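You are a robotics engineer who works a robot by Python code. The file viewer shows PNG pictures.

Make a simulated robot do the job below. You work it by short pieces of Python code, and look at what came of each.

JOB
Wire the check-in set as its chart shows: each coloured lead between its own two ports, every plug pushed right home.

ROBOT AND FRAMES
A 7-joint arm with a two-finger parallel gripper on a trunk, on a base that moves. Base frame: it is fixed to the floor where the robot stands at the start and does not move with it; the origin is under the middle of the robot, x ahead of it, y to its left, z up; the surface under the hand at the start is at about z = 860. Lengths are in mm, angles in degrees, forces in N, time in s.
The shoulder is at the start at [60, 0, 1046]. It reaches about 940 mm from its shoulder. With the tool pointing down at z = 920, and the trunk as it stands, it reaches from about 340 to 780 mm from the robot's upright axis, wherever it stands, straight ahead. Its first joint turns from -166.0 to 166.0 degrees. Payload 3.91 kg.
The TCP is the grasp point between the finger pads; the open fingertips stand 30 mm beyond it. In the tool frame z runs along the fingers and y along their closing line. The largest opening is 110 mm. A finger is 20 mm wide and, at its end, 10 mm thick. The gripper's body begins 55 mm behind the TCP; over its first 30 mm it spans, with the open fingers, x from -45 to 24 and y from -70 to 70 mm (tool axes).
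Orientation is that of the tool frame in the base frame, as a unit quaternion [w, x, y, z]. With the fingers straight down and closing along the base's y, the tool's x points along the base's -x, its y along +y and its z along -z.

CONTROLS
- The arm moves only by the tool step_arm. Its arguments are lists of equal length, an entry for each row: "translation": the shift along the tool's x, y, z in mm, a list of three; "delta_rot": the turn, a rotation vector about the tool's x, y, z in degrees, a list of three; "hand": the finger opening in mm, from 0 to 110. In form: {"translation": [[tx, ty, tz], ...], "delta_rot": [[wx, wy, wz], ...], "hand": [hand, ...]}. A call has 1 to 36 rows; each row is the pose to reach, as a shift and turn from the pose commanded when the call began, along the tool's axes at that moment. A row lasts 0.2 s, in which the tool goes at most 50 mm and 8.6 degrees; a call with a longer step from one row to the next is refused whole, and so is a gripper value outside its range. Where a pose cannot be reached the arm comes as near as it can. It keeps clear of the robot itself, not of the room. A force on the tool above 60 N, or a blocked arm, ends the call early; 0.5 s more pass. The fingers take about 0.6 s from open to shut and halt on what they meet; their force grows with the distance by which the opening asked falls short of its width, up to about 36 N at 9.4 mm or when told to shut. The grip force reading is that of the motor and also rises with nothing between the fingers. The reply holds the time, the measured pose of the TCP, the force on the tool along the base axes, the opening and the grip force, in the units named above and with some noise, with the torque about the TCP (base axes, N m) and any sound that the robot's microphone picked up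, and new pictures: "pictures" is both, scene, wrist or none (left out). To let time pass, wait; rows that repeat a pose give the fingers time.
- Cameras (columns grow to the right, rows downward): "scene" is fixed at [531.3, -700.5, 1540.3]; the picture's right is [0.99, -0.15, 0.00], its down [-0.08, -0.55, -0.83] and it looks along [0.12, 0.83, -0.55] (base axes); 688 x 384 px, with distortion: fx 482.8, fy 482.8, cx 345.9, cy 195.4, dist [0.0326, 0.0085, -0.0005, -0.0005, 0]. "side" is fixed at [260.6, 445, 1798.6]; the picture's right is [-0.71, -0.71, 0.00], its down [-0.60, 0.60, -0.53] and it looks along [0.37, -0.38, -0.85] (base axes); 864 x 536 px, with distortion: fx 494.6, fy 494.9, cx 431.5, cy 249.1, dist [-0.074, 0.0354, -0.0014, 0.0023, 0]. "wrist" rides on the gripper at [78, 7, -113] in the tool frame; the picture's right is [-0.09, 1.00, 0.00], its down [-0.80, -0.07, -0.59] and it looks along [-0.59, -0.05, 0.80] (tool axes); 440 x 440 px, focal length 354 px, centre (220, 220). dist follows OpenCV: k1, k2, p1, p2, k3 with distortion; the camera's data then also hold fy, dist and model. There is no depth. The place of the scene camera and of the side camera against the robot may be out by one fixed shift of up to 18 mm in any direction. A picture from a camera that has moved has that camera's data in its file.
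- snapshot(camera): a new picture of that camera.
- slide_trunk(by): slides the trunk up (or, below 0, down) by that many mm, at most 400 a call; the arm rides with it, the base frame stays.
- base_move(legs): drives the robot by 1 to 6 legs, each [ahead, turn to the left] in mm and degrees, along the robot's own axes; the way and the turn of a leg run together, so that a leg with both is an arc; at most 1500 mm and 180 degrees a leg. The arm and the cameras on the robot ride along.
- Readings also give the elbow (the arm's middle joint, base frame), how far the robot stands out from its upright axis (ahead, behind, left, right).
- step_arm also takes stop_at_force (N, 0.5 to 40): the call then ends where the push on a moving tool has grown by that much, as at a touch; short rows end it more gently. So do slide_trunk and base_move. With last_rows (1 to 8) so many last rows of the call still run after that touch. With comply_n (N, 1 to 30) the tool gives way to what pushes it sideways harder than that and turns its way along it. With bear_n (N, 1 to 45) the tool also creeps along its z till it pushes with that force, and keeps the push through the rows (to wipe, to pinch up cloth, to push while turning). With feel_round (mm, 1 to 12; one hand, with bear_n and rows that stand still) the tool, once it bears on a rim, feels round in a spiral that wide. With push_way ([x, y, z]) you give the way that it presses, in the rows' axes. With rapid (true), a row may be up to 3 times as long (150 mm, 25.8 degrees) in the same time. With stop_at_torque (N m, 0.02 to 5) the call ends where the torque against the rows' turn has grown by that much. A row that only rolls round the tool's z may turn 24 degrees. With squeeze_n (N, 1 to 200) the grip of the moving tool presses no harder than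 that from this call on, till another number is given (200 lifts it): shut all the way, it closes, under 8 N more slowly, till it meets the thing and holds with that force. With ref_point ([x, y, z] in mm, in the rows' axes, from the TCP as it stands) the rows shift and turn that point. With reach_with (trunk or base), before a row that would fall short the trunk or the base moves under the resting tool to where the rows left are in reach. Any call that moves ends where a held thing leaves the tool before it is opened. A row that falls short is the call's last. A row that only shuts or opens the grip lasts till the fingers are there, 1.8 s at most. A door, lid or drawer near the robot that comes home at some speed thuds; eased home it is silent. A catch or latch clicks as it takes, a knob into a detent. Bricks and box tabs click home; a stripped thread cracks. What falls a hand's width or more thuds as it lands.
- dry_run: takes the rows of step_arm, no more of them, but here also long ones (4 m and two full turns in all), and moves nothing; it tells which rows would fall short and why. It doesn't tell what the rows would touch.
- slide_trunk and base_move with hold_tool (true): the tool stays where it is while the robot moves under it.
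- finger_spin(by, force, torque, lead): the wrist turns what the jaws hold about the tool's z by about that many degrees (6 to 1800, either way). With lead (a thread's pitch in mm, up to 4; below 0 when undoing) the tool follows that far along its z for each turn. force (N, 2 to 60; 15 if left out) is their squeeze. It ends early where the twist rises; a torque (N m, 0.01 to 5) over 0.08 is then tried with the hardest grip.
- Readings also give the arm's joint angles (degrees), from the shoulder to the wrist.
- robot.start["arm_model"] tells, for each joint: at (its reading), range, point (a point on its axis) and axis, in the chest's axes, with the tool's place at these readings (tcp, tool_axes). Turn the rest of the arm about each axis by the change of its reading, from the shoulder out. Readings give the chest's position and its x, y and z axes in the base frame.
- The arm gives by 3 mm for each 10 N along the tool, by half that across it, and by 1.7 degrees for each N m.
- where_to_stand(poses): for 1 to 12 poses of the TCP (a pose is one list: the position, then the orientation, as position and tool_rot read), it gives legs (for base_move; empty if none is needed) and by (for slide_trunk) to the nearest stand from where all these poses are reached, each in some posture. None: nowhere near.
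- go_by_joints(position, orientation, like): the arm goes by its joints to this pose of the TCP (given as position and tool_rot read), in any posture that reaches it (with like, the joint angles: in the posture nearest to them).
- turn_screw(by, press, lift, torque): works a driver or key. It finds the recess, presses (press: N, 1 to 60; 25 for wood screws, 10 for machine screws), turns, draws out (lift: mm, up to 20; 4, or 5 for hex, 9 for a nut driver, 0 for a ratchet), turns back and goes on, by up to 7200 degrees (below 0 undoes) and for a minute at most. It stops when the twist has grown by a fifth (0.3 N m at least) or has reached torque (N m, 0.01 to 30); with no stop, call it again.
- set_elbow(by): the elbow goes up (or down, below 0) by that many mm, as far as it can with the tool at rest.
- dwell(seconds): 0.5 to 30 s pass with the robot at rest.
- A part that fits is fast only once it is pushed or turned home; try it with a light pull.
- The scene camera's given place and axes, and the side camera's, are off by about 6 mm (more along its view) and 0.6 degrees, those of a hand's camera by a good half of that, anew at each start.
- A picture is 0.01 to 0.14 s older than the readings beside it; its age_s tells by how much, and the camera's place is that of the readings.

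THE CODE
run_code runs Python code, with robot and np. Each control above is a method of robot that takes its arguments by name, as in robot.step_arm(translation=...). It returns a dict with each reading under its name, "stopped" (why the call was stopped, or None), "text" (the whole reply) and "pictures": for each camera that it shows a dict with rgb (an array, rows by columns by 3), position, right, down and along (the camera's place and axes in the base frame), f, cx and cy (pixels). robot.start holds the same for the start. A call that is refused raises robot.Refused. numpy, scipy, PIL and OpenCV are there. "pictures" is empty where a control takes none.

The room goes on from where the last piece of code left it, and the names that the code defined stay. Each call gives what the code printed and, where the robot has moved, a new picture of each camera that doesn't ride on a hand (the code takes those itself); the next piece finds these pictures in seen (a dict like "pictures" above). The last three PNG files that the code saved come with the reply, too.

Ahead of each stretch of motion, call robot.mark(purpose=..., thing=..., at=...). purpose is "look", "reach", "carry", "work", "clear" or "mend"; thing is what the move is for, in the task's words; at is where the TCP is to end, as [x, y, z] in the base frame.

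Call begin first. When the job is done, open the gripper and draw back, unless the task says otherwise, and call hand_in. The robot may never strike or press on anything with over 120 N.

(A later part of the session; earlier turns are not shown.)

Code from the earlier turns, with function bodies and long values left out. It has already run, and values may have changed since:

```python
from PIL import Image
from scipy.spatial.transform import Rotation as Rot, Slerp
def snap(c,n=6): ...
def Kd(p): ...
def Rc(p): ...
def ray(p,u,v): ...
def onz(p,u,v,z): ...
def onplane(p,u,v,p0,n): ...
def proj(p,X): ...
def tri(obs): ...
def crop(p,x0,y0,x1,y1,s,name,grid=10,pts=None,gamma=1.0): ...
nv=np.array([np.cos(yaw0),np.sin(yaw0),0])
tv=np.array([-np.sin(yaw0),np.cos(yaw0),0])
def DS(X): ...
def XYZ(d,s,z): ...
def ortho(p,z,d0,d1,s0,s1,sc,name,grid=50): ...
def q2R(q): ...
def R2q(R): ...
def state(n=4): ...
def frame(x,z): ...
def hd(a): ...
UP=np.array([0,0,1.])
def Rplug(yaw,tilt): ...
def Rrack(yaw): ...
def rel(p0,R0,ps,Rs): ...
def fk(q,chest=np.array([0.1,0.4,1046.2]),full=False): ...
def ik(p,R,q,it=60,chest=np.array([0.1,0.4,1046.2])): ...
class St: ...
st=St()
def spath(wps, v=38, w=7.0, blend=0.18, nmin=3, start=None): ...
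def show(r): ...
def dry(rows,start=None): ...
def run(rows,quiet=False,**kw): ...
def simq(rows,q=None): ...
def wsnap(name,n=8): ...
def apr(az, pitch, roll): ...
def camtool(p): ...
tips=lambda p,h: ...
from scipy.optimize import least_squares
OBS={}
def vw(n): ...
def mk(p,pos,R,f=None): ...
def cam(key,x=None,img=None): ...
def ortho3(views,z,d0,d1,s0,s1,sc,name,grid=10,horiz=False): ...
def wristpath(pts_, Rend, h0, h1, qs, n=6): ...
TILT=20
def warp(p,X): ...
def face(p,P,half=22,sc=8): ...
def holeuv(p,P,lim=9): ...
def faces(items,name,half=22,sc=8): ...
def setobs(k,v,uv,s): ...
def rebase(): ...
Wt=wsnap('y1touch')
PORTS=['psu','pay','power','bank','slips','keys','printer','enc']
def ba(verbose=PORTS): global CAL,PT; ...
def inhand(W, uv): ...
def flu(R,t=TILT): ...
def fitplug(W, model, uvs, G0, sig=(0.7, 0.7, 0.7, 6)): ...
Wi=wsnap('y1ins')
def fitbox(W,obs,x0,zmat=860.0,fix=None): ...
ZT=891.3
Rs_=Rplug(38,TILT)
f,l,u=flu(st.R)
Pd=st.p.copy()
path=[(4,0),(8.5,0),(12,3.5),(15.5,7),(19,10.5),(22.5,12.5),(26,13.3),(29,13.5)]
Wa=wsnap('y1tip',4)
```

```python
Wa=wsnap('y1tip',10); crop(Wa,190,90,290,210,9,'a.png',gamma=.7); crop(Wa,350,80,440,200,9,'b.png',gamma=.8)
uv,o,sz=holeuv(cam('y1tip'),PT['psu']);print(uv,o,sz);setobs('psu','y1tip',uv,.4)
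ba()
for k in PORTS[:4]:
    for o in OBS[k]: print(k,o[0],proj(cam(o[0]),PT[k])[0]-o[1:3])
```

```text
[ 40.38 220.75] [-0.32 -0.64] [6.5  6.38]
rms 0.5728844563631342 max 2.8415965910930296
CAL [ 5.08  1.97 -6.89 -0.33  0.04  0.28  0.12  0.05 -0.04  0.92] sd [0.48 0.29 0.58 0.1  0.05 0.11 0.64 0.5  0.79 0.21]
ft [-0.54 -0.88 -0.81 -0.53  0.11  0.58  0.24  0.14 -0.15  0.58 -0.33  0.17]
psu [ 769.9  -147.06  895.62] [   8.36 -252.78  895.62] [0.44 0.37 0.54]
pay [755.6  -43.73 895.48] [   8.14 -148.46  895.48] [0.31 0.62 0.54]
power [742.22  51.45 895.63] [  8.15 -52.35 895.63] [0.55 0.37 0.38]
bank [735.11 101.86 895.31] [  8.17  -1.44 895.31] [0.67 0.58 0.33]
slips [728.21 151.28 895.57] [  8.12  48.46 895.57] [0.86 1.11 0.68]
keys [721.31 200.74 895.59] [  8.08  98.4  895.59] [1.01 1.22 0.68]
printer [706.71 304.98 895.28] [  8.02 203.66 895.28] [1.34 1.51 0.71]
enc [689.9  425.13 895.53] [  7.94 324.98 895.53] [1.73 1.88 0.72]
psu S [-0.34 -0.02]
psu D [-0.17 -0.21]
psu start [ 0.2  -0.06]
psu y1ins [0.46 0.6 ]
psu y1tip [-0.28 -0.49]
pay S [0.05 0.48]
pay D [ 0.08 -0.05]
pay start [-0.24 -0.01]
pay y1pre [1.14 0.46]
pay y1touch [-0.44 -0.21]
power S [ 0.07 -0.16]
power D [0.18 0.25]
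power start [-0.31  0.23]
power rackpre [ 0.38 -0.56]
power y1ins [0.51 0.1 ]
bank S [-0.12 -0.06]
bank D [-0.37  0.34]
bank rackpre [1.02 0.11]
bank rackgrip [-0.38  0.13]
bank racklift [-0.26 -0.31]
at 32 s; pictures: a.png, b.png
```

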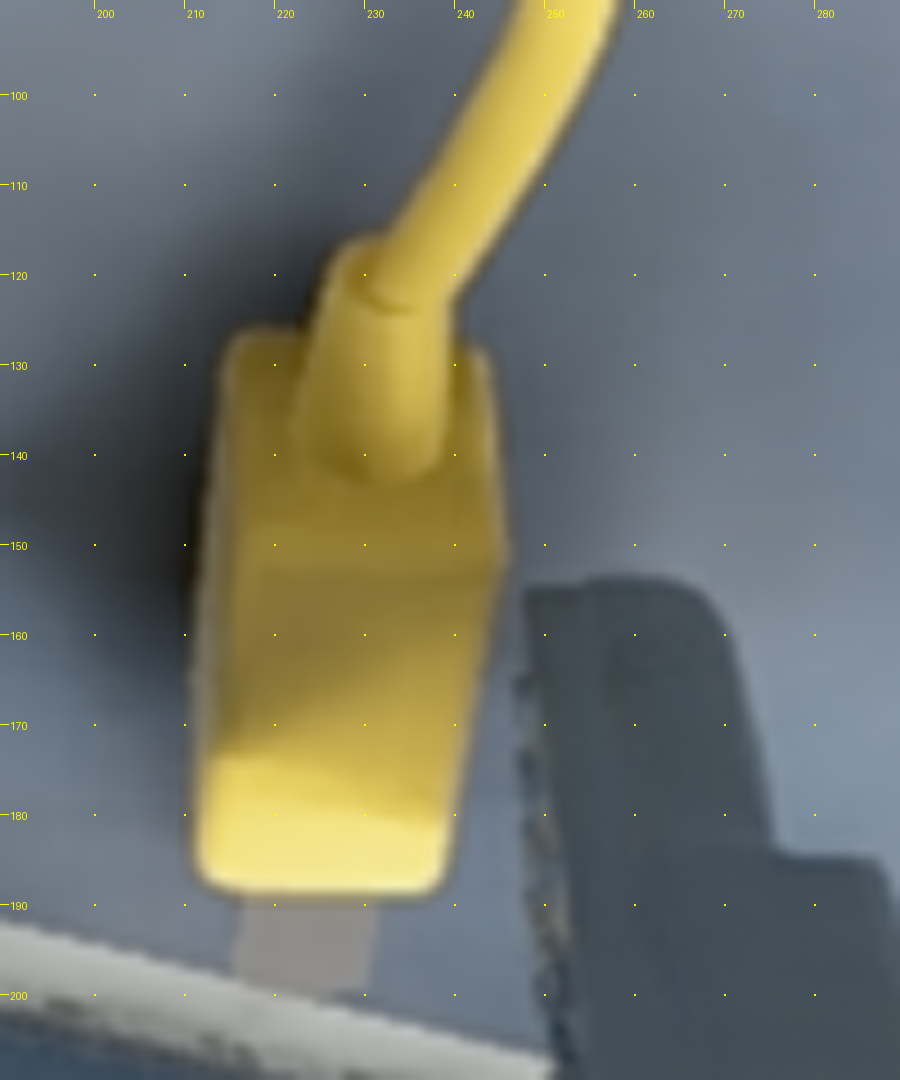

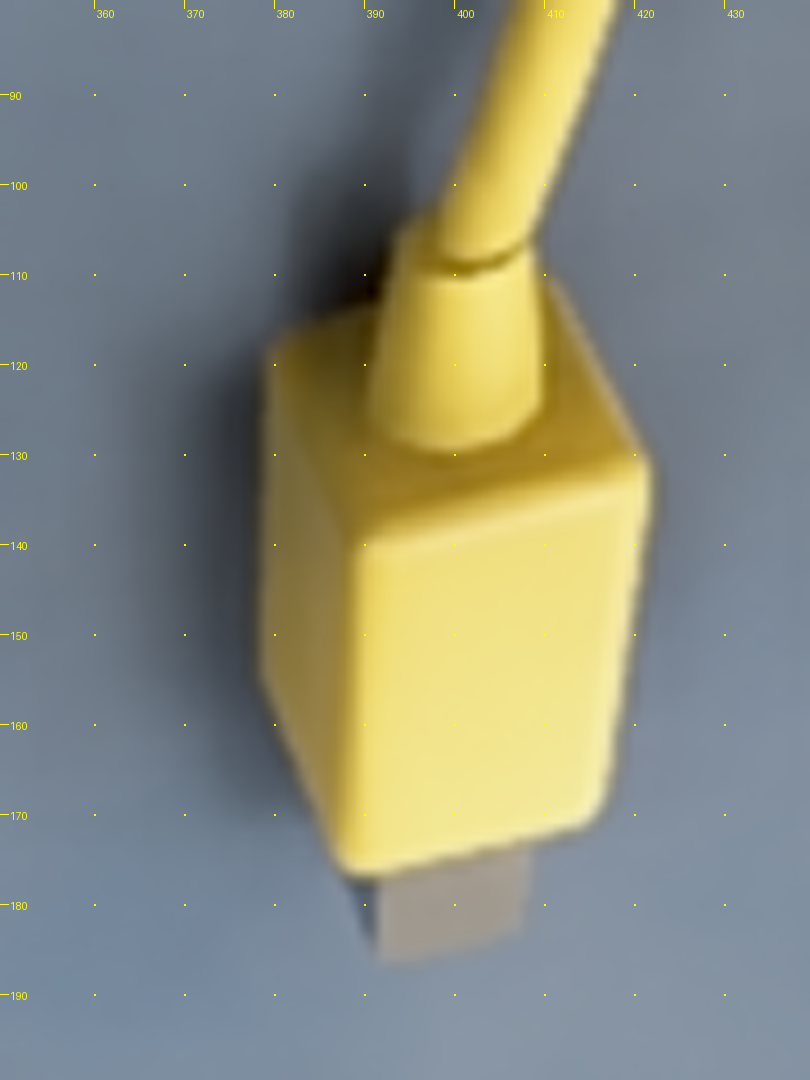

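```python
def stretch(p,lo,hi): q=dict(p);q['rgb']=((p['rgb']-lo)/(hi-lo)*255).clip(0,255);return q
crop(stretch(vw('y1ins'),55,125),320,50,370,110,16,'a.png')
crop(stretch(vw('y1pre'),60,125),200,150,310,195,9,'b.png')
x1=fitbox(Wa,[((-1,1,1),(245.8,151.5)),((-1,-1,1),(214.5,150)),((1,-1,1),(211.5,188.8)),((1,1,1),(238.8,189.2)),((-1,1,-1),(243.6,127)),((-1,-1,-1),(214,125.5))],[720,-80,25,28,14,15,0,0])
x2=fitbox(Wa,[((-1,1,1),(422,130.3)),((-1,-1,1),(388,139.5)),((1,-1,1),(386.8,177.8)),((1,1,1),(416.3,170.8)),((-1,1,-1),(410,108.5)),((-1,-1,-1),(378.8,117)),((1,-1,-1),(378.2,154.5))],[665,-15,53,28,14,15,0,0])
for k in ['y1tip','y1front','y1rear','y2front','y2rear']: print(k,DS(PT[k]))
```

```text
DS [  53.42 -176.16] yaw 29.035357886682462 LWH [27.34 14.18 16.24] pitch,roll [-0.04  0.96] res [ 0.04 -0.22  0.09  0.22 -0.11 -0.16 -0.    0.15 -0.03 -0.17 -0.    0.17 -0.01  0.32]
DS [  94.48 -103.25] yaw 53.16276698086244 LWH [27.37 13.86 15.67] pitch,roll [-1.07  0.69] res [-0.13  0.63  0.27  0.08 -0.03 -0.48  0.   -0.3   0.12 -0.45 -0.25 -0.26  0.01  0.77 -0.36  0.23]
y1tip [  72.52 -135.66  873.03]
y1front [  71.39 -148.49  875.3 ]
y1rear [  68.68 -176.27  875.47]
y2front [ 111.51 -153.39  876.01]
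y2rear [ 108.43 -180.88  875.51]
at 32 s; pictures: a.png, b.png
```

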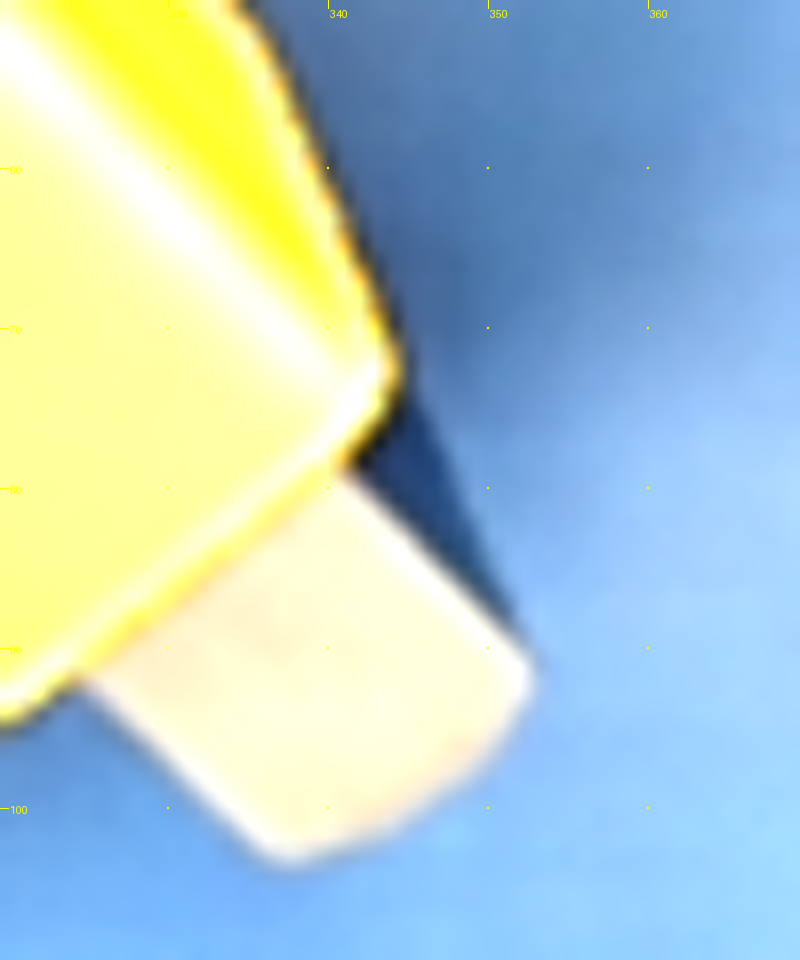

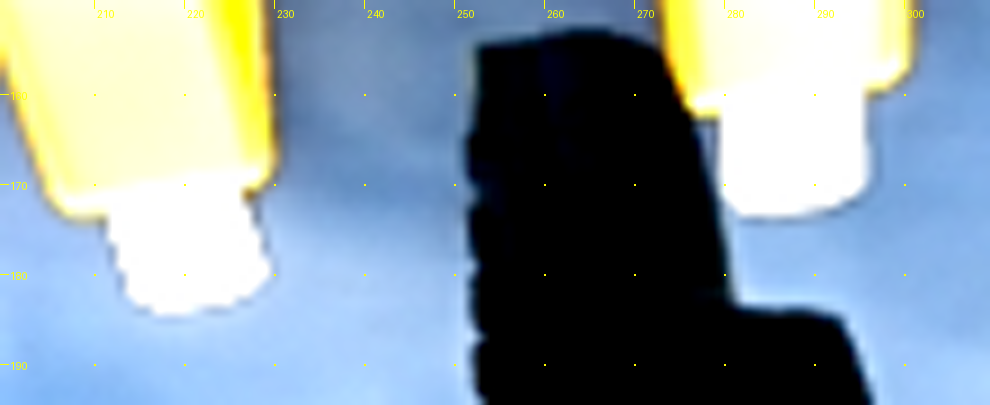

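```python
ZM=860.0
def Rr(yaw,tilt,roll): return Rot.from_rotvec(-hd(yaw)*np.radians(roll))*Rplug(yaw,tilt)   # roll>0: hand leans to the plug's left
def at(G,R,Gt): return np.array(G)-R.apply(Gt)
G=np.array([x1[0],x1[1],ZM+8])-hd(29)*2; Gt=np.array([0,0,33.]); R1=Rr(29,8,0); P1=at(G,R1,Gt)
robot.mark(purpose='reach',thing='yellow lead, first plug',at=P1.tolist())
r=run(spath([(P1+UP*8,Rr(31,11,0),28),(P1,R1,26)],v=8,w=5)+[(P1,R1,0)])
Wb=wsnap('y1pinch',4); crop(Wb,100,60,440,280,2.5,'a.png',grid=20)
if 11<r['grip_width']<15:
    G2=XYZ(66,-174,ZM+10.6); R2=Rr(20,8,55)
    robot.mark(purpose='work',thing='yellow lead, first plug: roll it flat',at=at(G2,R2,Gt).tolist())
    wps=[(at(G+(G2-G)*k+UP*(4*k+5*np.sin(np.pi*k)),Rr(29-9*k,8,55*k),Gt),Rr(29-9*k,8,55*k),0) for k in np.linspace(0,1,6)[1:]]
    rows=spath(wps,v=12,w=6);print(dry(rows))
    r=run(rows)
    r=run([(st.p-UP*z,st.R,0) for z in (1,2,3,4,5,6)],stop_at_force=2.5)
    Wb=wsnap('y1rolled',4); crop(Wb,0,0,440,300,2.5,'b.png',grid=20); print('centre',DS(st.mp+st.mR.apply(Gt)))
```

```text
t 34.2 pos [708.5 -79.9 901.5] DS [  59.82 -177.73  901.5 ] F [-0.7, 0.0, 0.5] T [0.01, 0.02, 0.03] grip 12.9 36.6 stop None q [4.0, 50.4, -7.9, 72.3, 13.6, 52.2, -45.2]
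   + joints allow a turn about the tool's z of : [240.0, -160.0]
   dev [-0.35  0.76  0.82] [-0.24  0.36 -0.35]
every row is in reach
t 37.1 pos [688.  -50.9 894.2] DS [  76.08 -146.16  894.2 ] F [-0.1, -0.6, -0.2] T [0.03, -0.01, 0.03] grip 12.9 36.2 stop None q [-46.5, 67.1, -58.0, 93.6, -7.9, 22.9, 3.3]
   + joints allow a turn about the tool's z of : [220.0, -220.0]
   dev [-0.39  2.59  0.86] [-0.41  0.19 -0.22]
t 38.6 pos [688.5 -50.9 891.4] DS [  75.58 -146.23  891.4 ] F [0.4, -0.4, 0.5] T [-0.02, 0.01, 0.02] grip 12.9 36.4 stop stopped in row 5: the force on the tool changed by as much as was asked; the commanded pose now lies on the row's line, as far along as the tool got q [-46.5, 67.3, -58.0, 93.6, -7.9, 22.8, 3.4]
   + joints allow a turn about the tool's z of : [220.0, -220.0]
   + stopped in row 5 : the force on the tool changed by as much as was asked; the commanded pose now lies on the row's line, as far along as the tool got
   dev [0.11 2.59 4.06] [-0.41  0.19 -0.22]
centre [  65.7  -171.62  872.78]
at 39 s; pictures: scene, side, a.png, b.png
```

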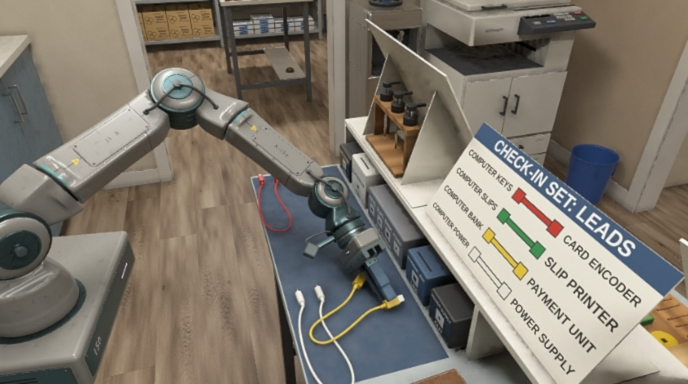

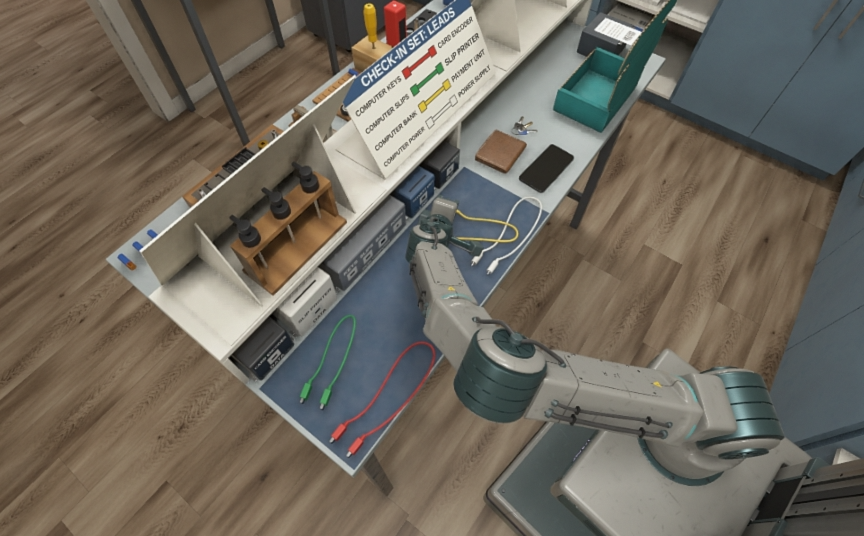

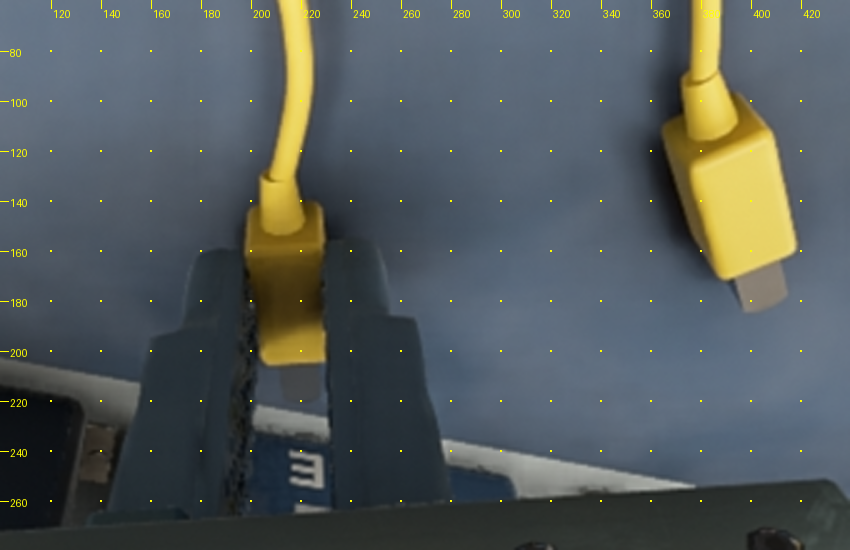

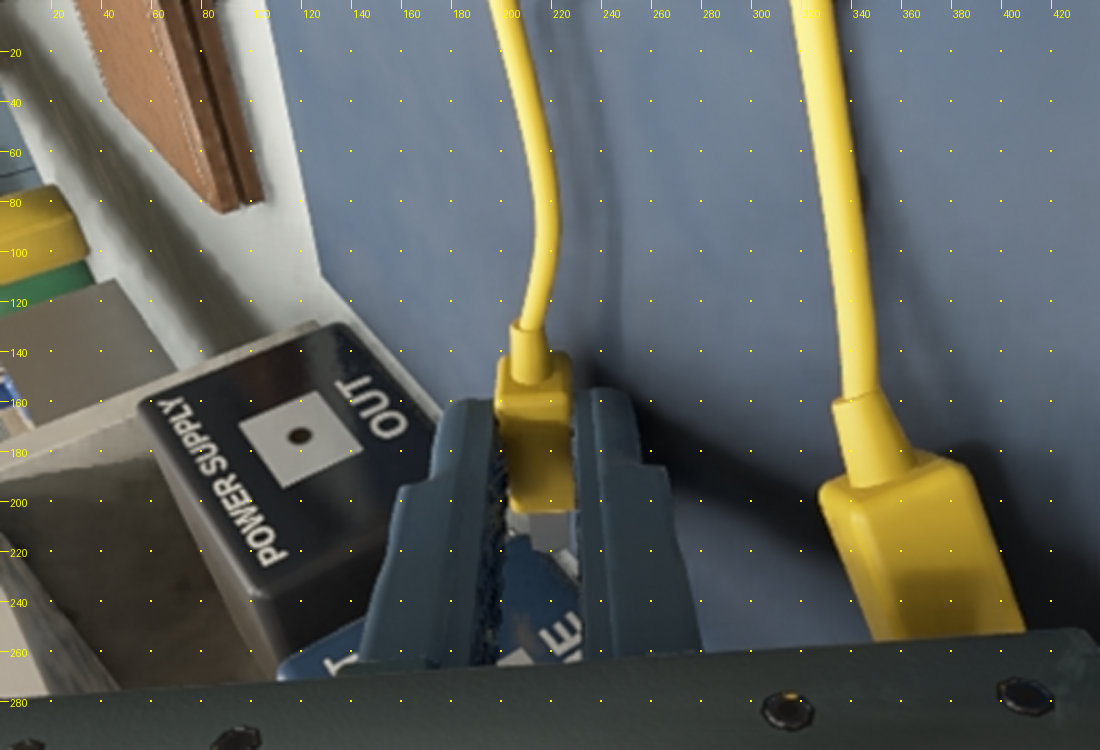

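```python
S3=snap('scene',6)
uv,o,sz=holeuv(cam('y1rolled'),PT['psu']);print(uv,o,sz);setobs('psu','y1rolled',uv,.4)
ez=st.R.apply([0,0,1]); P0_=st.p.copy(); R0_=st.R
rows=[(P0_-ez*x,R0_,h) for x,h in [(3,17),(6,20.5),(10,24),(15,28)]]
Gc=XYZ(65.5,-170,ZM+8); Ru=Rr(20,18,0); Pu=at(Gc+UP*26,Ru,[0,0,30])
rows+=spath([(at(Gc+UP*22+tv*7,Rr(20,13,28),[0,0,30]),Rr(20,13,28),32),(Pu,Ru,34)],v=12,w=7,start=rows[-1])
robot.mark(purpose='reach',thing='yellow lead, first plug, by its narrow sides',at=Pu.tolist())
r=run(rows)
Wb=wsnap('y1laid',8); crop(Wb,0,0,440,300,2.5,'b.png',grid=20)
S4=snap('scene',6)
i1=crop(S3,300,255,420,355,6,'/tmp/x.jpg');i2=crop(S4,300,255,420,355,6,'/tmp/x.jpg');Image.fromarray(np.concatenate([np.array(i1),np.array(i2)],1)).save('a.png')
```

```text
[119.53 173.97] [-1.29 -0.36] [6.38 6.38]
t 42.1 pos [694.3 -78.1 922.7] DS [  73.63 -173.97  922.7 ] F [-0.1, 0.1, 0.1] T [0.02, 0.01, 0.01] grip 34.2 0.0 stop None q [9.4, 42.2, -0.8, 85.4, 15.8, 37.8, -41.0]
   + joints allow a turn about the tool's z of : [240.0, -180.0]
   dev [ 1.22 -1.89  0.17] [ 0.34  0.07 -0.12]
at 42 s; pictures: scene, side, b.png, a.png
```

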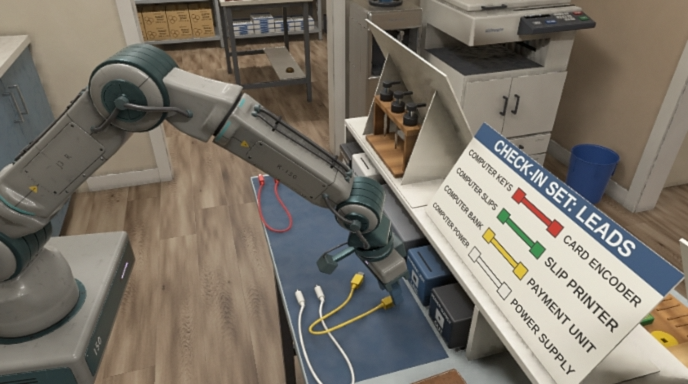

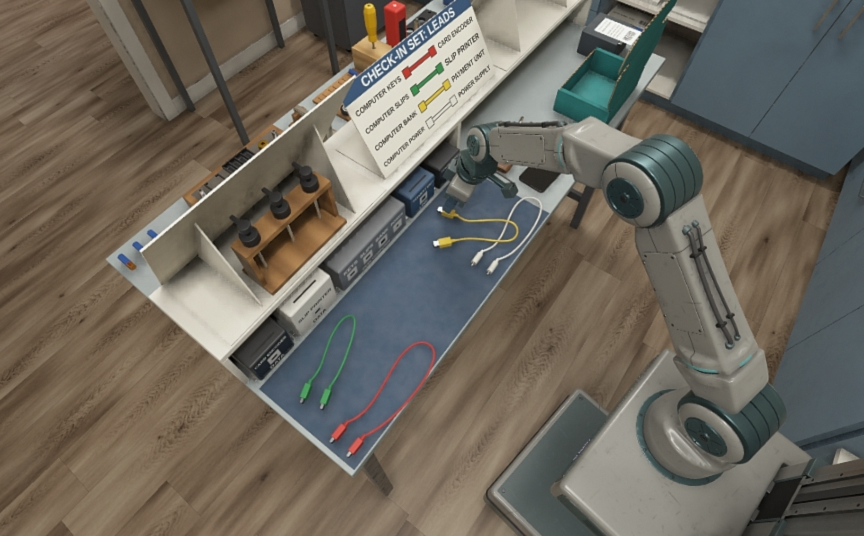

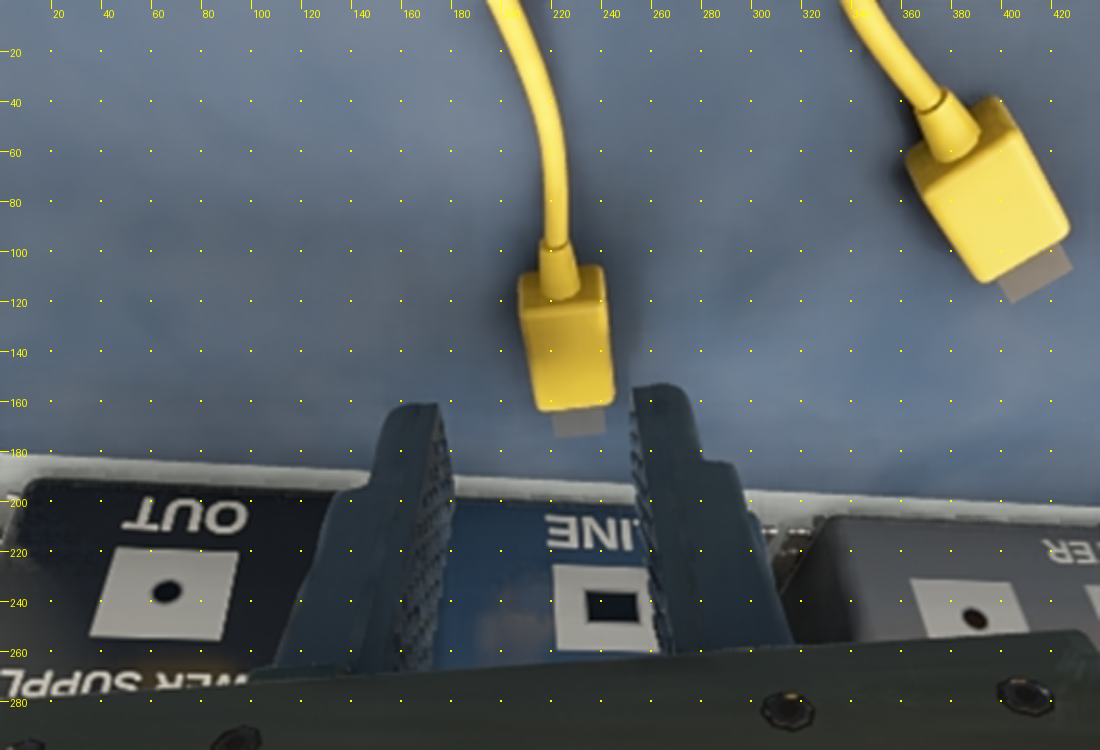

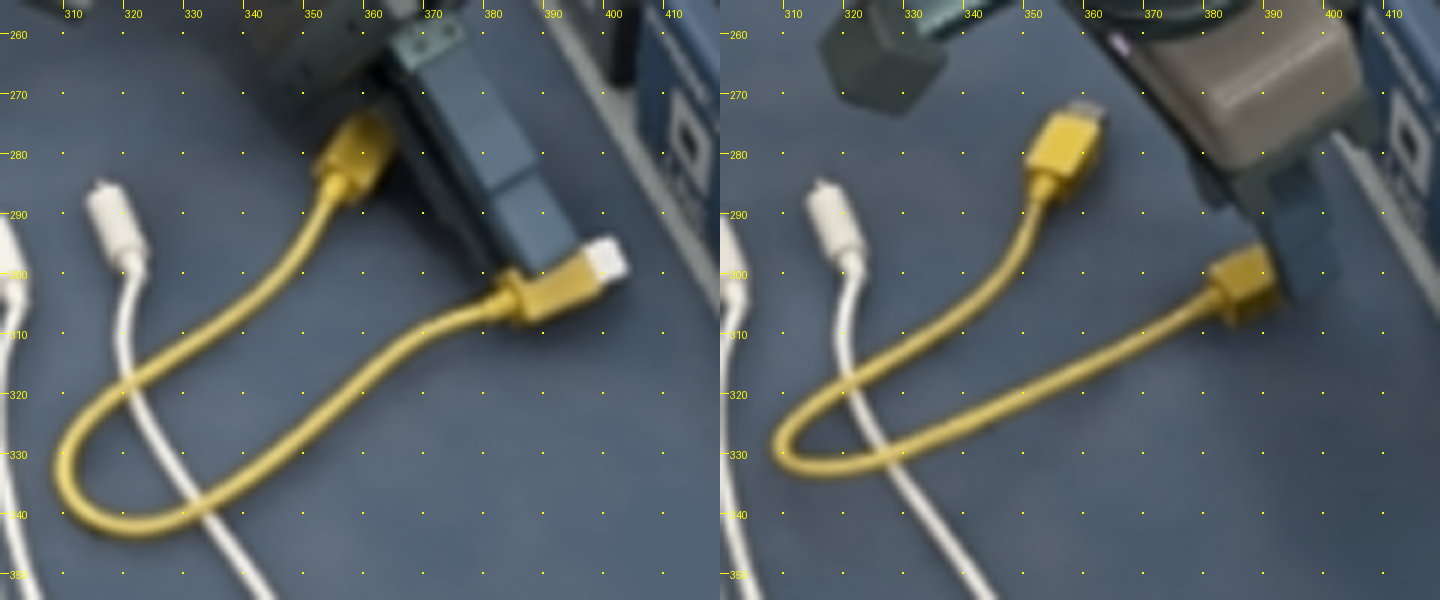

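```python
for k in ('psu','pay','power'):
    uv,o,sz=holeuv(cam('y1laid'),PT[k]);print(k,uv,o,sz)
    if sz[1]<10 and sz[0]<14: setobs(k,'y1laid',uv,.4)
ba()
crop(Wb,190,85,270,185,10,'a.png',gamma=.8)
```

```text
psu [ 66.34 236.27] [-0.53 -0.09] [6.38 6.38]
pay [244.37 242.25] [-0.73 -0.59] [13.  9.]
power [389.58 247.11] [ 0.11 -0.89] [6.38 6.38]
rms 0.6363440235738134 max 2.736919580664363
CAL [ 4.9   1.86 -6.61 -0.3   0.04  0.16  0.08 -0.02 -0.    0.87] sd [0.41 0.26 0.56 0.09 0.05 0.1  0.64 0.45 0.78 0.21]
ft [-0.61 -1.25 -0.58 -0.21  0.25  0.39  0.32  0.26  0.01  0.43 -0.27  0.26]
psu [ 770.47 -146.65  895.49] [   7.74 -252.45  895.49] [0.44 0.3  0.33]
pay [755.72 -43.01 895.32] [   7.92 -147.76  895.32] [0.28 0.32 0.4 ]
power [742.17  51.48 895.76] [  8.19 -52.31 895.76] [0.47 0.36 0.33]
bank [734.96 101.62 895.39] [  8.35  -1.65 895.39] [0.61 0.53 0.3 ]
slips [727.84 151.47 895.55] [  8.47  48.7  895.55] [0.8  1.07 0.63]
keys [720.79 200.88 895.57] [  8.57  98.61 895.57] [0.95 1.18 0.64]
printer [705.89 305.   895.26] [  8.84 203.79 895.26] [1.28 1.46 0.67]
enc [688.72 425.01 895.52] [  9.13 325.02 895.52] [1.66 1.81 0.69]
at 42 s; pictures: a.png
```

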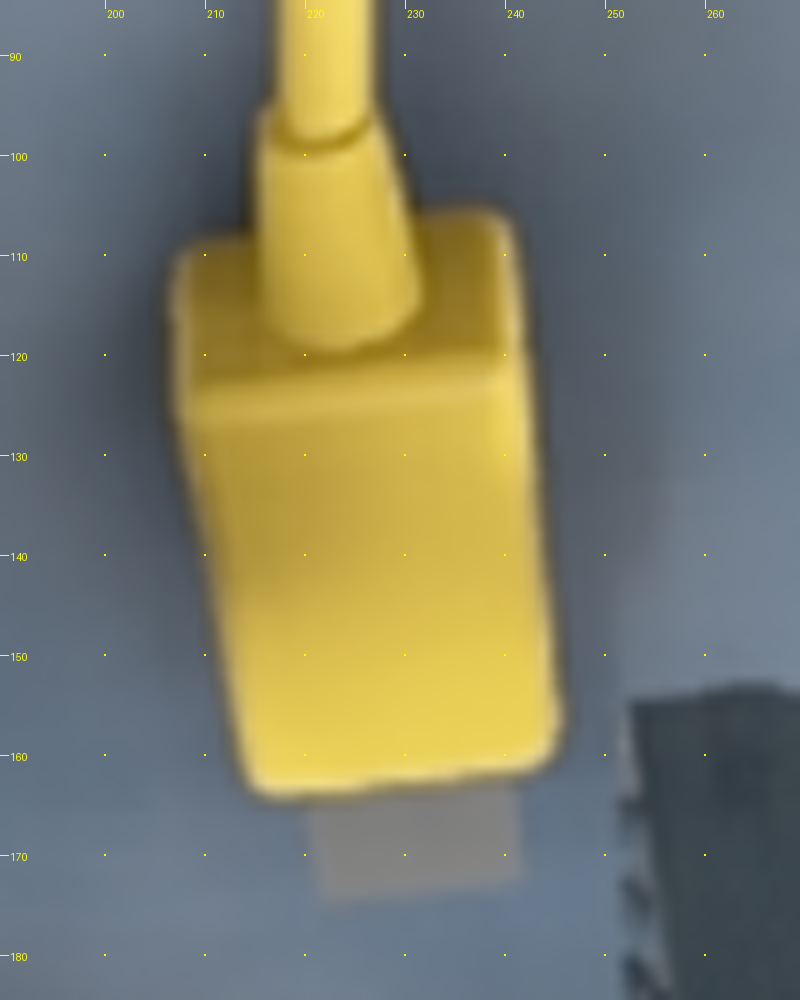

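```python
x1=fitbox(Wb,[((-1,1,1),(242.4,121)),((-1,-1,1),(206.8,124.6)),((1,-1,1),(214,164.7)),((1,1,1),(245.6,161.4)),((-1,1,-1),(240.8,105)),((-1,-1,-1),(206.8,108.7))],[705,-65,22,28,16,14,0,0])
Gc=np.array([x1[0],x1[1],ZM+x1[5]/2]); yw=x1[2]
for uv in [(221.5,175),(242,172.5)]:
    X=onz(cam(Wb),*uv,Gc[2]+4)-Gc; print(X@hd(yw),X@hd(yw+90))
def grip_pose(Gc,yw,back=2.5,zt=892.3):
    R=Rplug(yw,TILT); P=np.array(Gc)-hd(yw)*(back+(zt-Gc[2])*np.tan(np.radians(TILT))); P[2]=zt; return P,R
P1,R1=grip_pose(Gc,yw)
robot.mark(purpose='reach',thing='yellow lead, first plug, by its narrow sides',at=P1.tolist())
st.p=(st.p+st.mp)/2
r=run(spath([(P1,R1,28)],v=10,w=5))
Wc=wsnap('y1open2',6)
r=run([(P1,R1,0)])
Wh=wsnap('y1hold2',6)
i1=crop(Wc,175,130,265,240,7,'/tmp/x.jpg',gamma=.8);i2=crop(Wh,175,130,265,240,7,'/tmp/x.jpg',gamma=.8);Image.fromarray(np.concatenate([np.array(i1),np.array(i2)],1)).save('a.png')
```

```text
DS [  64.78 -164.85] yaw 21.455967239069135 LWH [27.67 17.34 12.33] pitch,roll [-0.08  0.68] res [ 0.04 -0.14  0.08  0.14  0.01 -0.07 -0.1   0.07  0.04 -0.07 -0.08  0.07 -0.03  0.23]
24.99704035977418 -5.725826131473809
24.74108365761439 6.185962015605361
t 43.7 pos [690.8 -71.2 892. ] DS [  76.13 -166.65  892.  ] F [-0.3, 1.0, -0.2] T [-0.06, 0.0, 0.01] grip 28.2 0.1 stop None q [11.3, 43.9, 2.1, 88.6, 17.3, 31.7, -44.6]
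   + joints allow a turn about the tool's z of : [250.0, -180.0]
   dev [ 0.19  1.04 -0.3 ] [ 0.33  0.14 -0.21]
t 44.3 pos [691.  -71.3 891.8] DS [  75.95 -166.77  891.8 ] F [-0.1, -0.1, 0.2] T [0.02, -0.01, 0.0] grip 15.5 35.7 stop None q [11.5, 43.9, 2.4, 88.5, 17.2, 31.8, -45.1]
   + mean force : [0.24, 0.01, 0.2]
   + joints allow a turn about the tool's z of : [250.0, -180.0]
   dev [ 0.39  0.94 -0.5 ] [0.23 0.22 0.26]
at 44 s; pictures: scene, side, a.png
```

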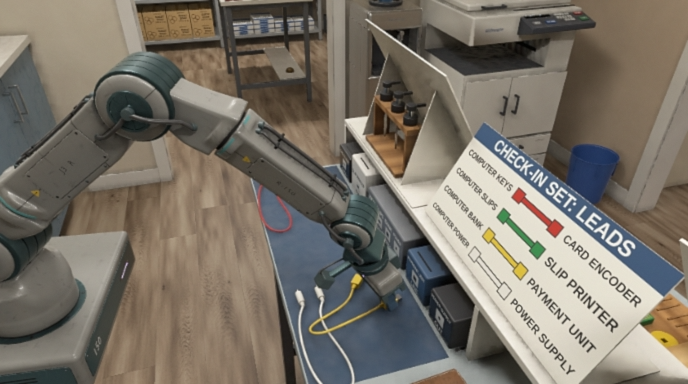

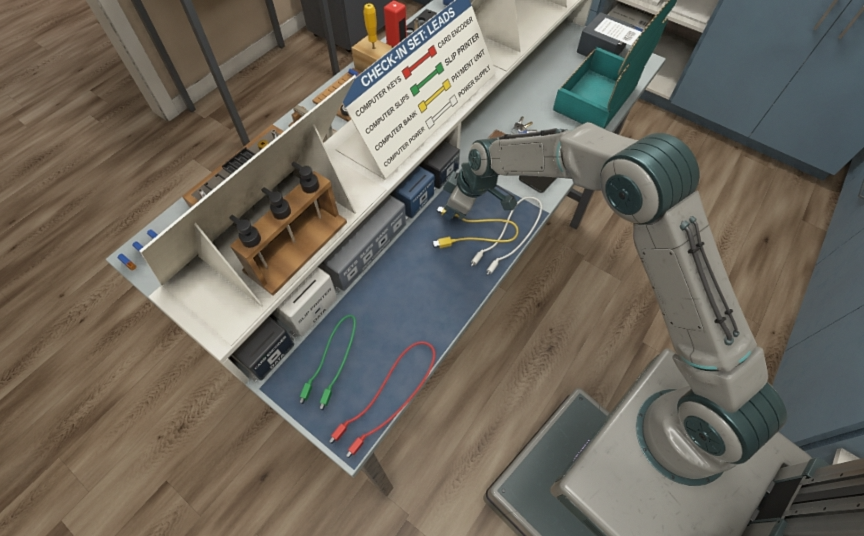

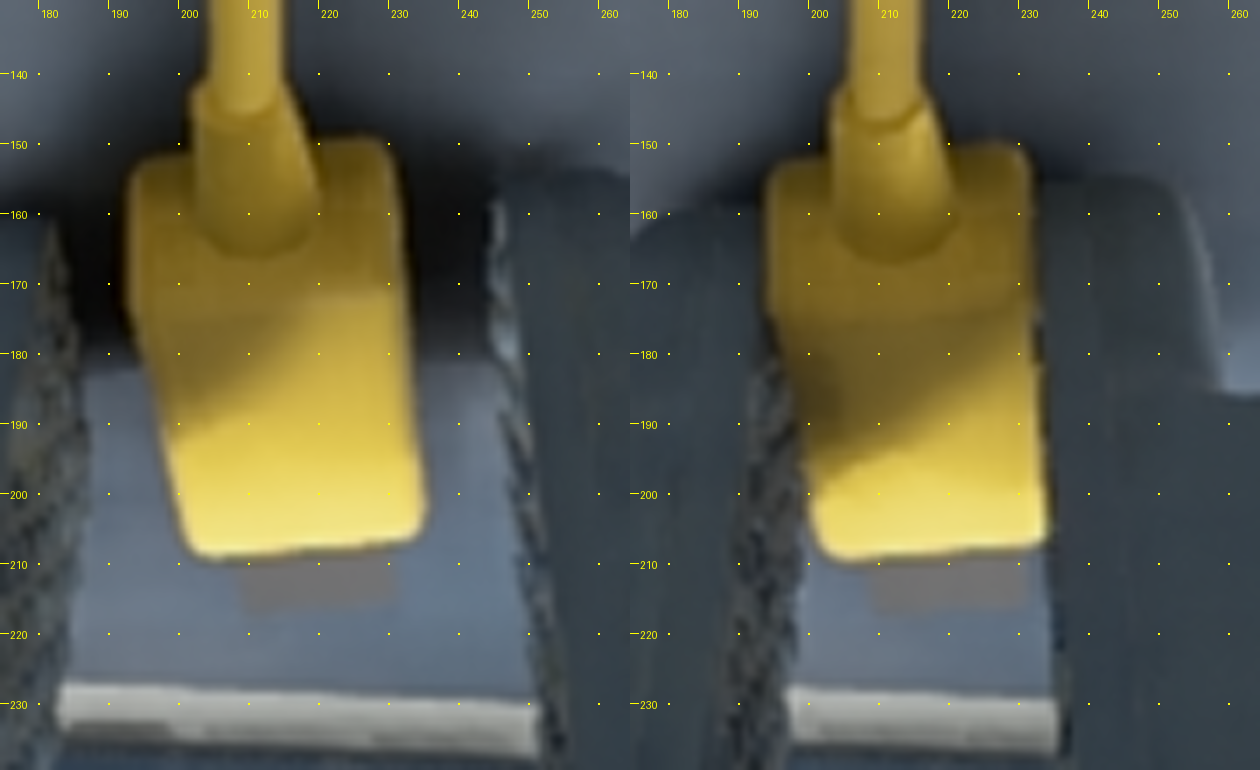

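```python
def tip_in_hand(W,uv_front,H,tiplen,zax=None):
    # uv_front: middle of the body's front top edge while the plug still lies on the mat
    zax=ZM-0.2+H/2 if zax is None else zax
    X=onz(cam(W),*uv_front,zax+H/2-0.4); f,l,u=flu(W['tR']); f=f-UP*f[2]; f/=np.linalg.norm(f)
    T=X+f*(tiplen+0.4); T[2]=zax; Tt=W['tR'].inv().apply(T-W['tp']); print('tip in tool',Tt,'fwd',(T-W['tp'])@f)
    Tt[1]*=0.3
    Rp=W['tR'].inv()*frame(f,UP)   # plug frame in the tool
    pit=np.degrees(np.arctan2(Rp.apply([1,0,0])[2],-Rp.apply([1,0,0])[0])); print('tilt at grip',pit)
    return Tt,pit
tipT,tl=tip_in_hand(Wh,(217.5,208.6),13.6,12.7)
YAWP=8.1; Rin=Rplug(YAWP,tl); port=PT['pay'].copy(); port[2]=895.45
Ppre=at(port-nv*7,Rin,tipT); print(DS(Ppre))
robot.mark(purpose='carry',thing='yellow lead, to the payment unit',at=Ppre.tolist())
r=run(spath([((st.p+Ppre)/2+UP*8-nv*5,Rplug(15,tl),0),(Ppre,Rin,0)],v=10,w=5))
def tiperr(): 
    e=DS(st.mp+st.mR.apply(tipT))-DS(port); print('tip: gap, left, up',e,'rot err',np.degrees((st.mR*Rin.inv()).as_rotvec())); return e
tiperr()
Wi=wsnap('y1ins2'); crop(Wi,150,130,290,270,7,'b.png',pts=proj(cam(Wi),[port,Wi['tp']+Wi['tR'].apply(tipT)]),gamma=.8)
for k in ('psu','power'):
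    uv,o,sz=holeuv(cam(Wi),PT[k]);print(k,uv,o,sz)
```

```text
tip in tool [-27.05  -0.57  36.58] fwd 37.879618800692235
tilt at grip 19.883373656463515
[  52.8  -147.66  920.65]
t 46.2 pos [711.7 -48.5 920.3] DS [  52.28 -147.08  920.3 ] F [-1.2, 0.4, 0.4] T [0.0, 0.03, 0.04] grip 15.5 35.9 stop None q [1.5, 43.0, -6.7, 85.1, 16.9, 33.9, -26.2]
   + joints allow a turn about the tool's z of : [230.0, -200.0]
   dev [ 0.43  0.65 -0.35] [ 0.11  0.15 -0.16]
tip: gap, left, up [ 6.54  0.53 -0.44] rot err [ 0.11  0.15 -0.16]
psu [ 38.97 235.91] [-1.48 -0.61] [6.5  6.38]
power [397.1  207.64] [-0.28 -0.79] [6.5  6.38]
at 46 s; pictures: scene, side, b.png
```

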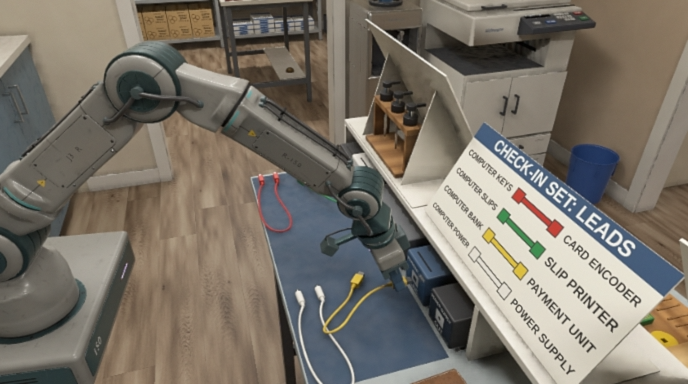

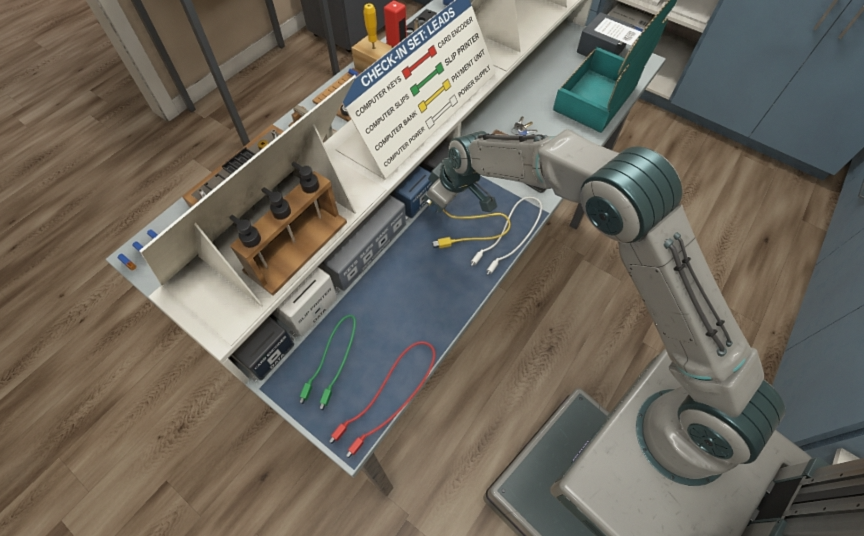

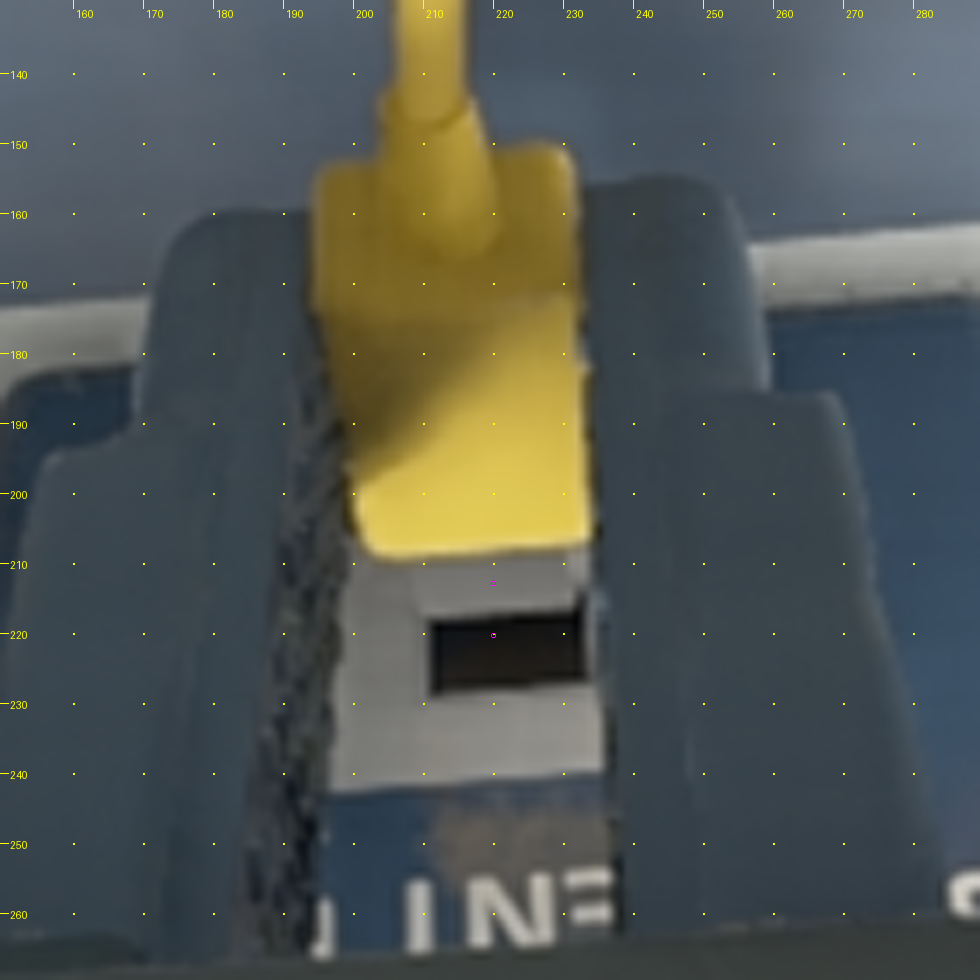

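```python
def aim(W,uv_holetop,hh,uv_tip):
    c=cam(W); Hc=onplane(c,*uv_holetop,port,nv)-UP*hh
    T=W['tp']+W['tR'].apply(tipT); Tv=onplane(c,*uv_tip,T-nv*1.5,nv)
    e=np.array([(port-T)@nv,(Hc-Tv)@tv,Hc[2]-T[2]]); print('gap, go left, go up',e,'tip top over axis',Tv[2]-T[2]); return e
e=aim(Wi,(222.2,228),4.5,(220.4,217))
def push(e,depth,F,**kw):
    P=st.p+tv*e[1]+UP*e[2]; R=st.R; n=hd(YAWP)
    xs=list(np.linspace(0,e[0]-1.5,4)[1:])+list(np.arange(e[0],e[0]+depth,1.5))
    robot.mark(purpose='work',thing=THING+': push the plug home',at=(P+n*(e[0]+12.5)).tolist())
    r=run([(P+n*x,R,0) for x in xs],stop_at_force=F,**kw); print('F(d,s,z)',np.array(r['ft_force'])@np.array([nv,tv,UP]).T); tiperr(); return r
THING='yellow lead at the payment unit'
r=push(e,15,6)
Wj=wsnap('y1push',4); crop(Wj,150,130,290,270,7,'b.png',gamma=.8)
```

```text
gap, go left, go up [6.54 0.24 1.06] tip top over axis 3.712434799854236
t 49.2 pos [726.4 -47.6 921.8] DS [  37.59 -148.23  921.8 ] F [-0.8, -0.9, 0.0] T [-0.01, 0.03, -0.04] grip 15.5 36.3 stop stopped in row 13: the force on the tool changed by as much as was asked; the commanded pose now lies on the row's line, as far along as the tool got q [1.0, 45.0, -7.1, 81.0, 16.5, 36.3, -25.0]
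   + joints allow a turn about the tool's z of : [220.0, -190.0]
   + stopped in row 13 : the force on the tool changed by as much as was asked; the commanded pose now lies on the row's line, as far along as the tool got
   dev [-4.67 -1.51  0.09] [ 0.1   0.38 -0.16]
F(d,s,z) [-0.92 -0.78  0.  ]
tip: gap, left, up [-8.04 -0.61  0.91] rot err [ 0.1   0.38 -0.16]
at 49 s; pictures: scene, side, b.png
```

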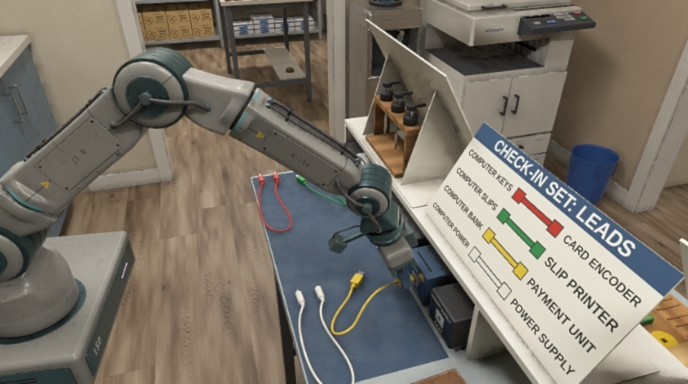

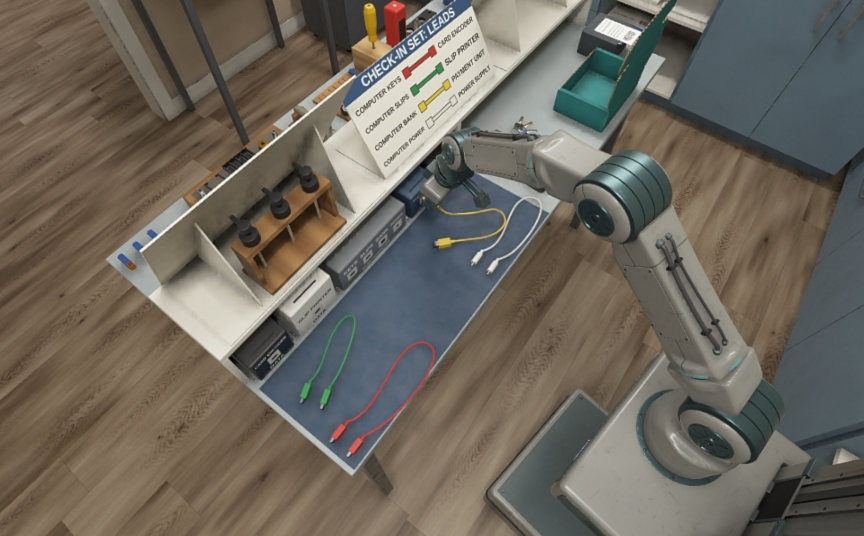

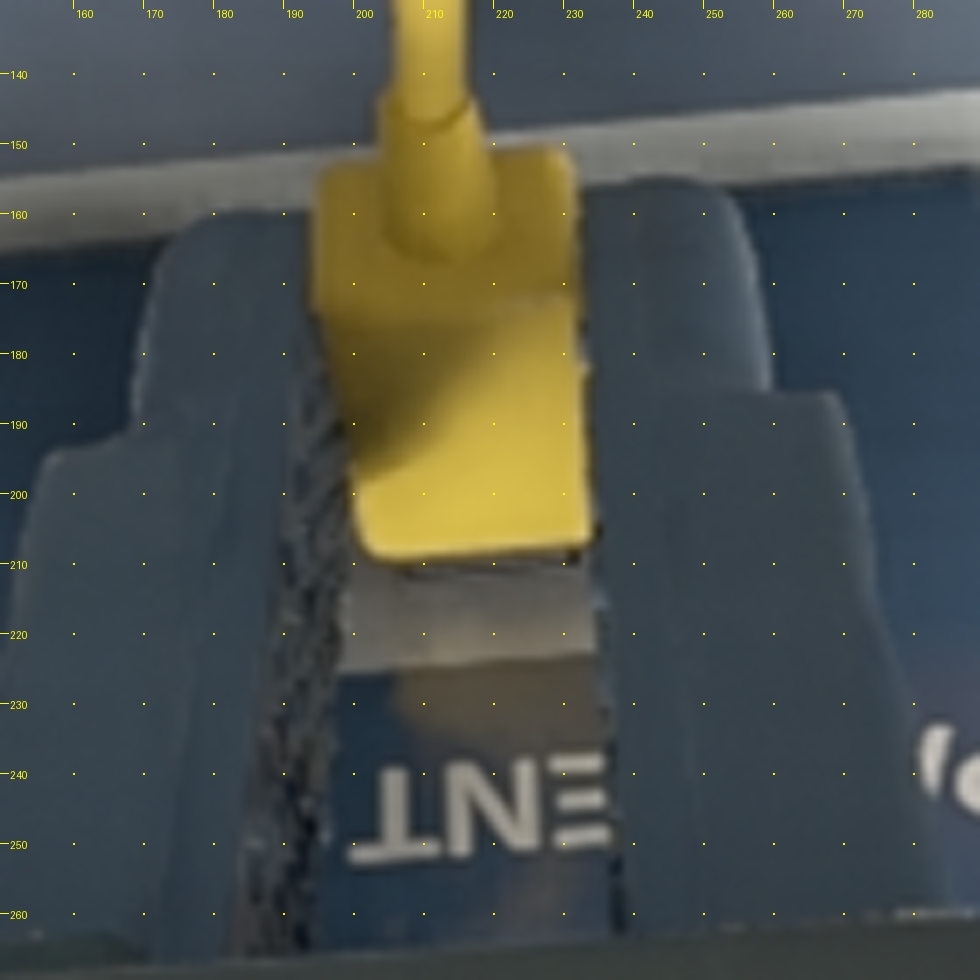

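```python
def Fd(r): return np.array(r.get('mean force',r['ft_force']))@np.array([nv,tv,UP]).T
n=hd(YAWP); P=st.p.copy()
r=run([(P+n*x,st.R,0) for x in (1.5,3,4.5,6,7,8,8,8)],stop_at_force=24); print(Fd(r)); tiperr(); print(r['text'])
Wj=wsnap('y1push',4); crop(Wj,150,130,290,270,7,'b.png',gamma=.8)
```

```text
t 50.9 pos [730.1 -45.6 921.6] DS [  33.65 -146.77  921.6 ] F [-8.5, -1.4, -0.1] T [-0.01, 0.21, 0.01] grip 15.5 36.3 stop None q [0.8, 45.8, -7.4, 79.6, 16.2, 37.0, -24.5]
   + mean force : [-8.71, -1.22, -0.12]
   + joints allow a turn about the tool's z of : [220.0, -190.0]
   + heard : snap
   dev [-4.22  0.87 -0.2 ] [0.1  0.12 0.02]
[-8.8   0.   -0.12]
tip: gap, left, up [-11.94   0.92   0.64] rot err [ 0.2   0.5  -0.14]
time: 50.9
position: [730.1, -45.6, 921.6]
tool_rot: [0.168, -0.068, 0.983, 0.014]
ft_force: [-8.5, -1.4, -0.1]
mean force: [-8.71, -1.22, -0.12]
torque: [-0.01, 0.21, 0.01]
grip_width: 15.5
grip_force: 36.3
joint angles: [0.8, 45.8, -7.4, 79.6, 16.2, 37.0, -24.5]
elbow: [360.7, -9.1, 1283.8]
joints allow a turn about the tool's z of: [220.0, -190.0]
trunk travel left (down, up): [-491.0, 119.0]
robot x, y, heading: [-3.1, 0.6, -0.2]
stands out: [755.0, 250.0, 258.0, 258.0]
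chest position: [-0.9, -0.8, 1046.0]
chest axes: [[1.0, -0.0001, 0.0007], [0.0001, 1.0, 0.0001], [-0.0007, -0.0001, 1.0]]
heard: snap
at 51 s; pictures: scene, side, b.png
```

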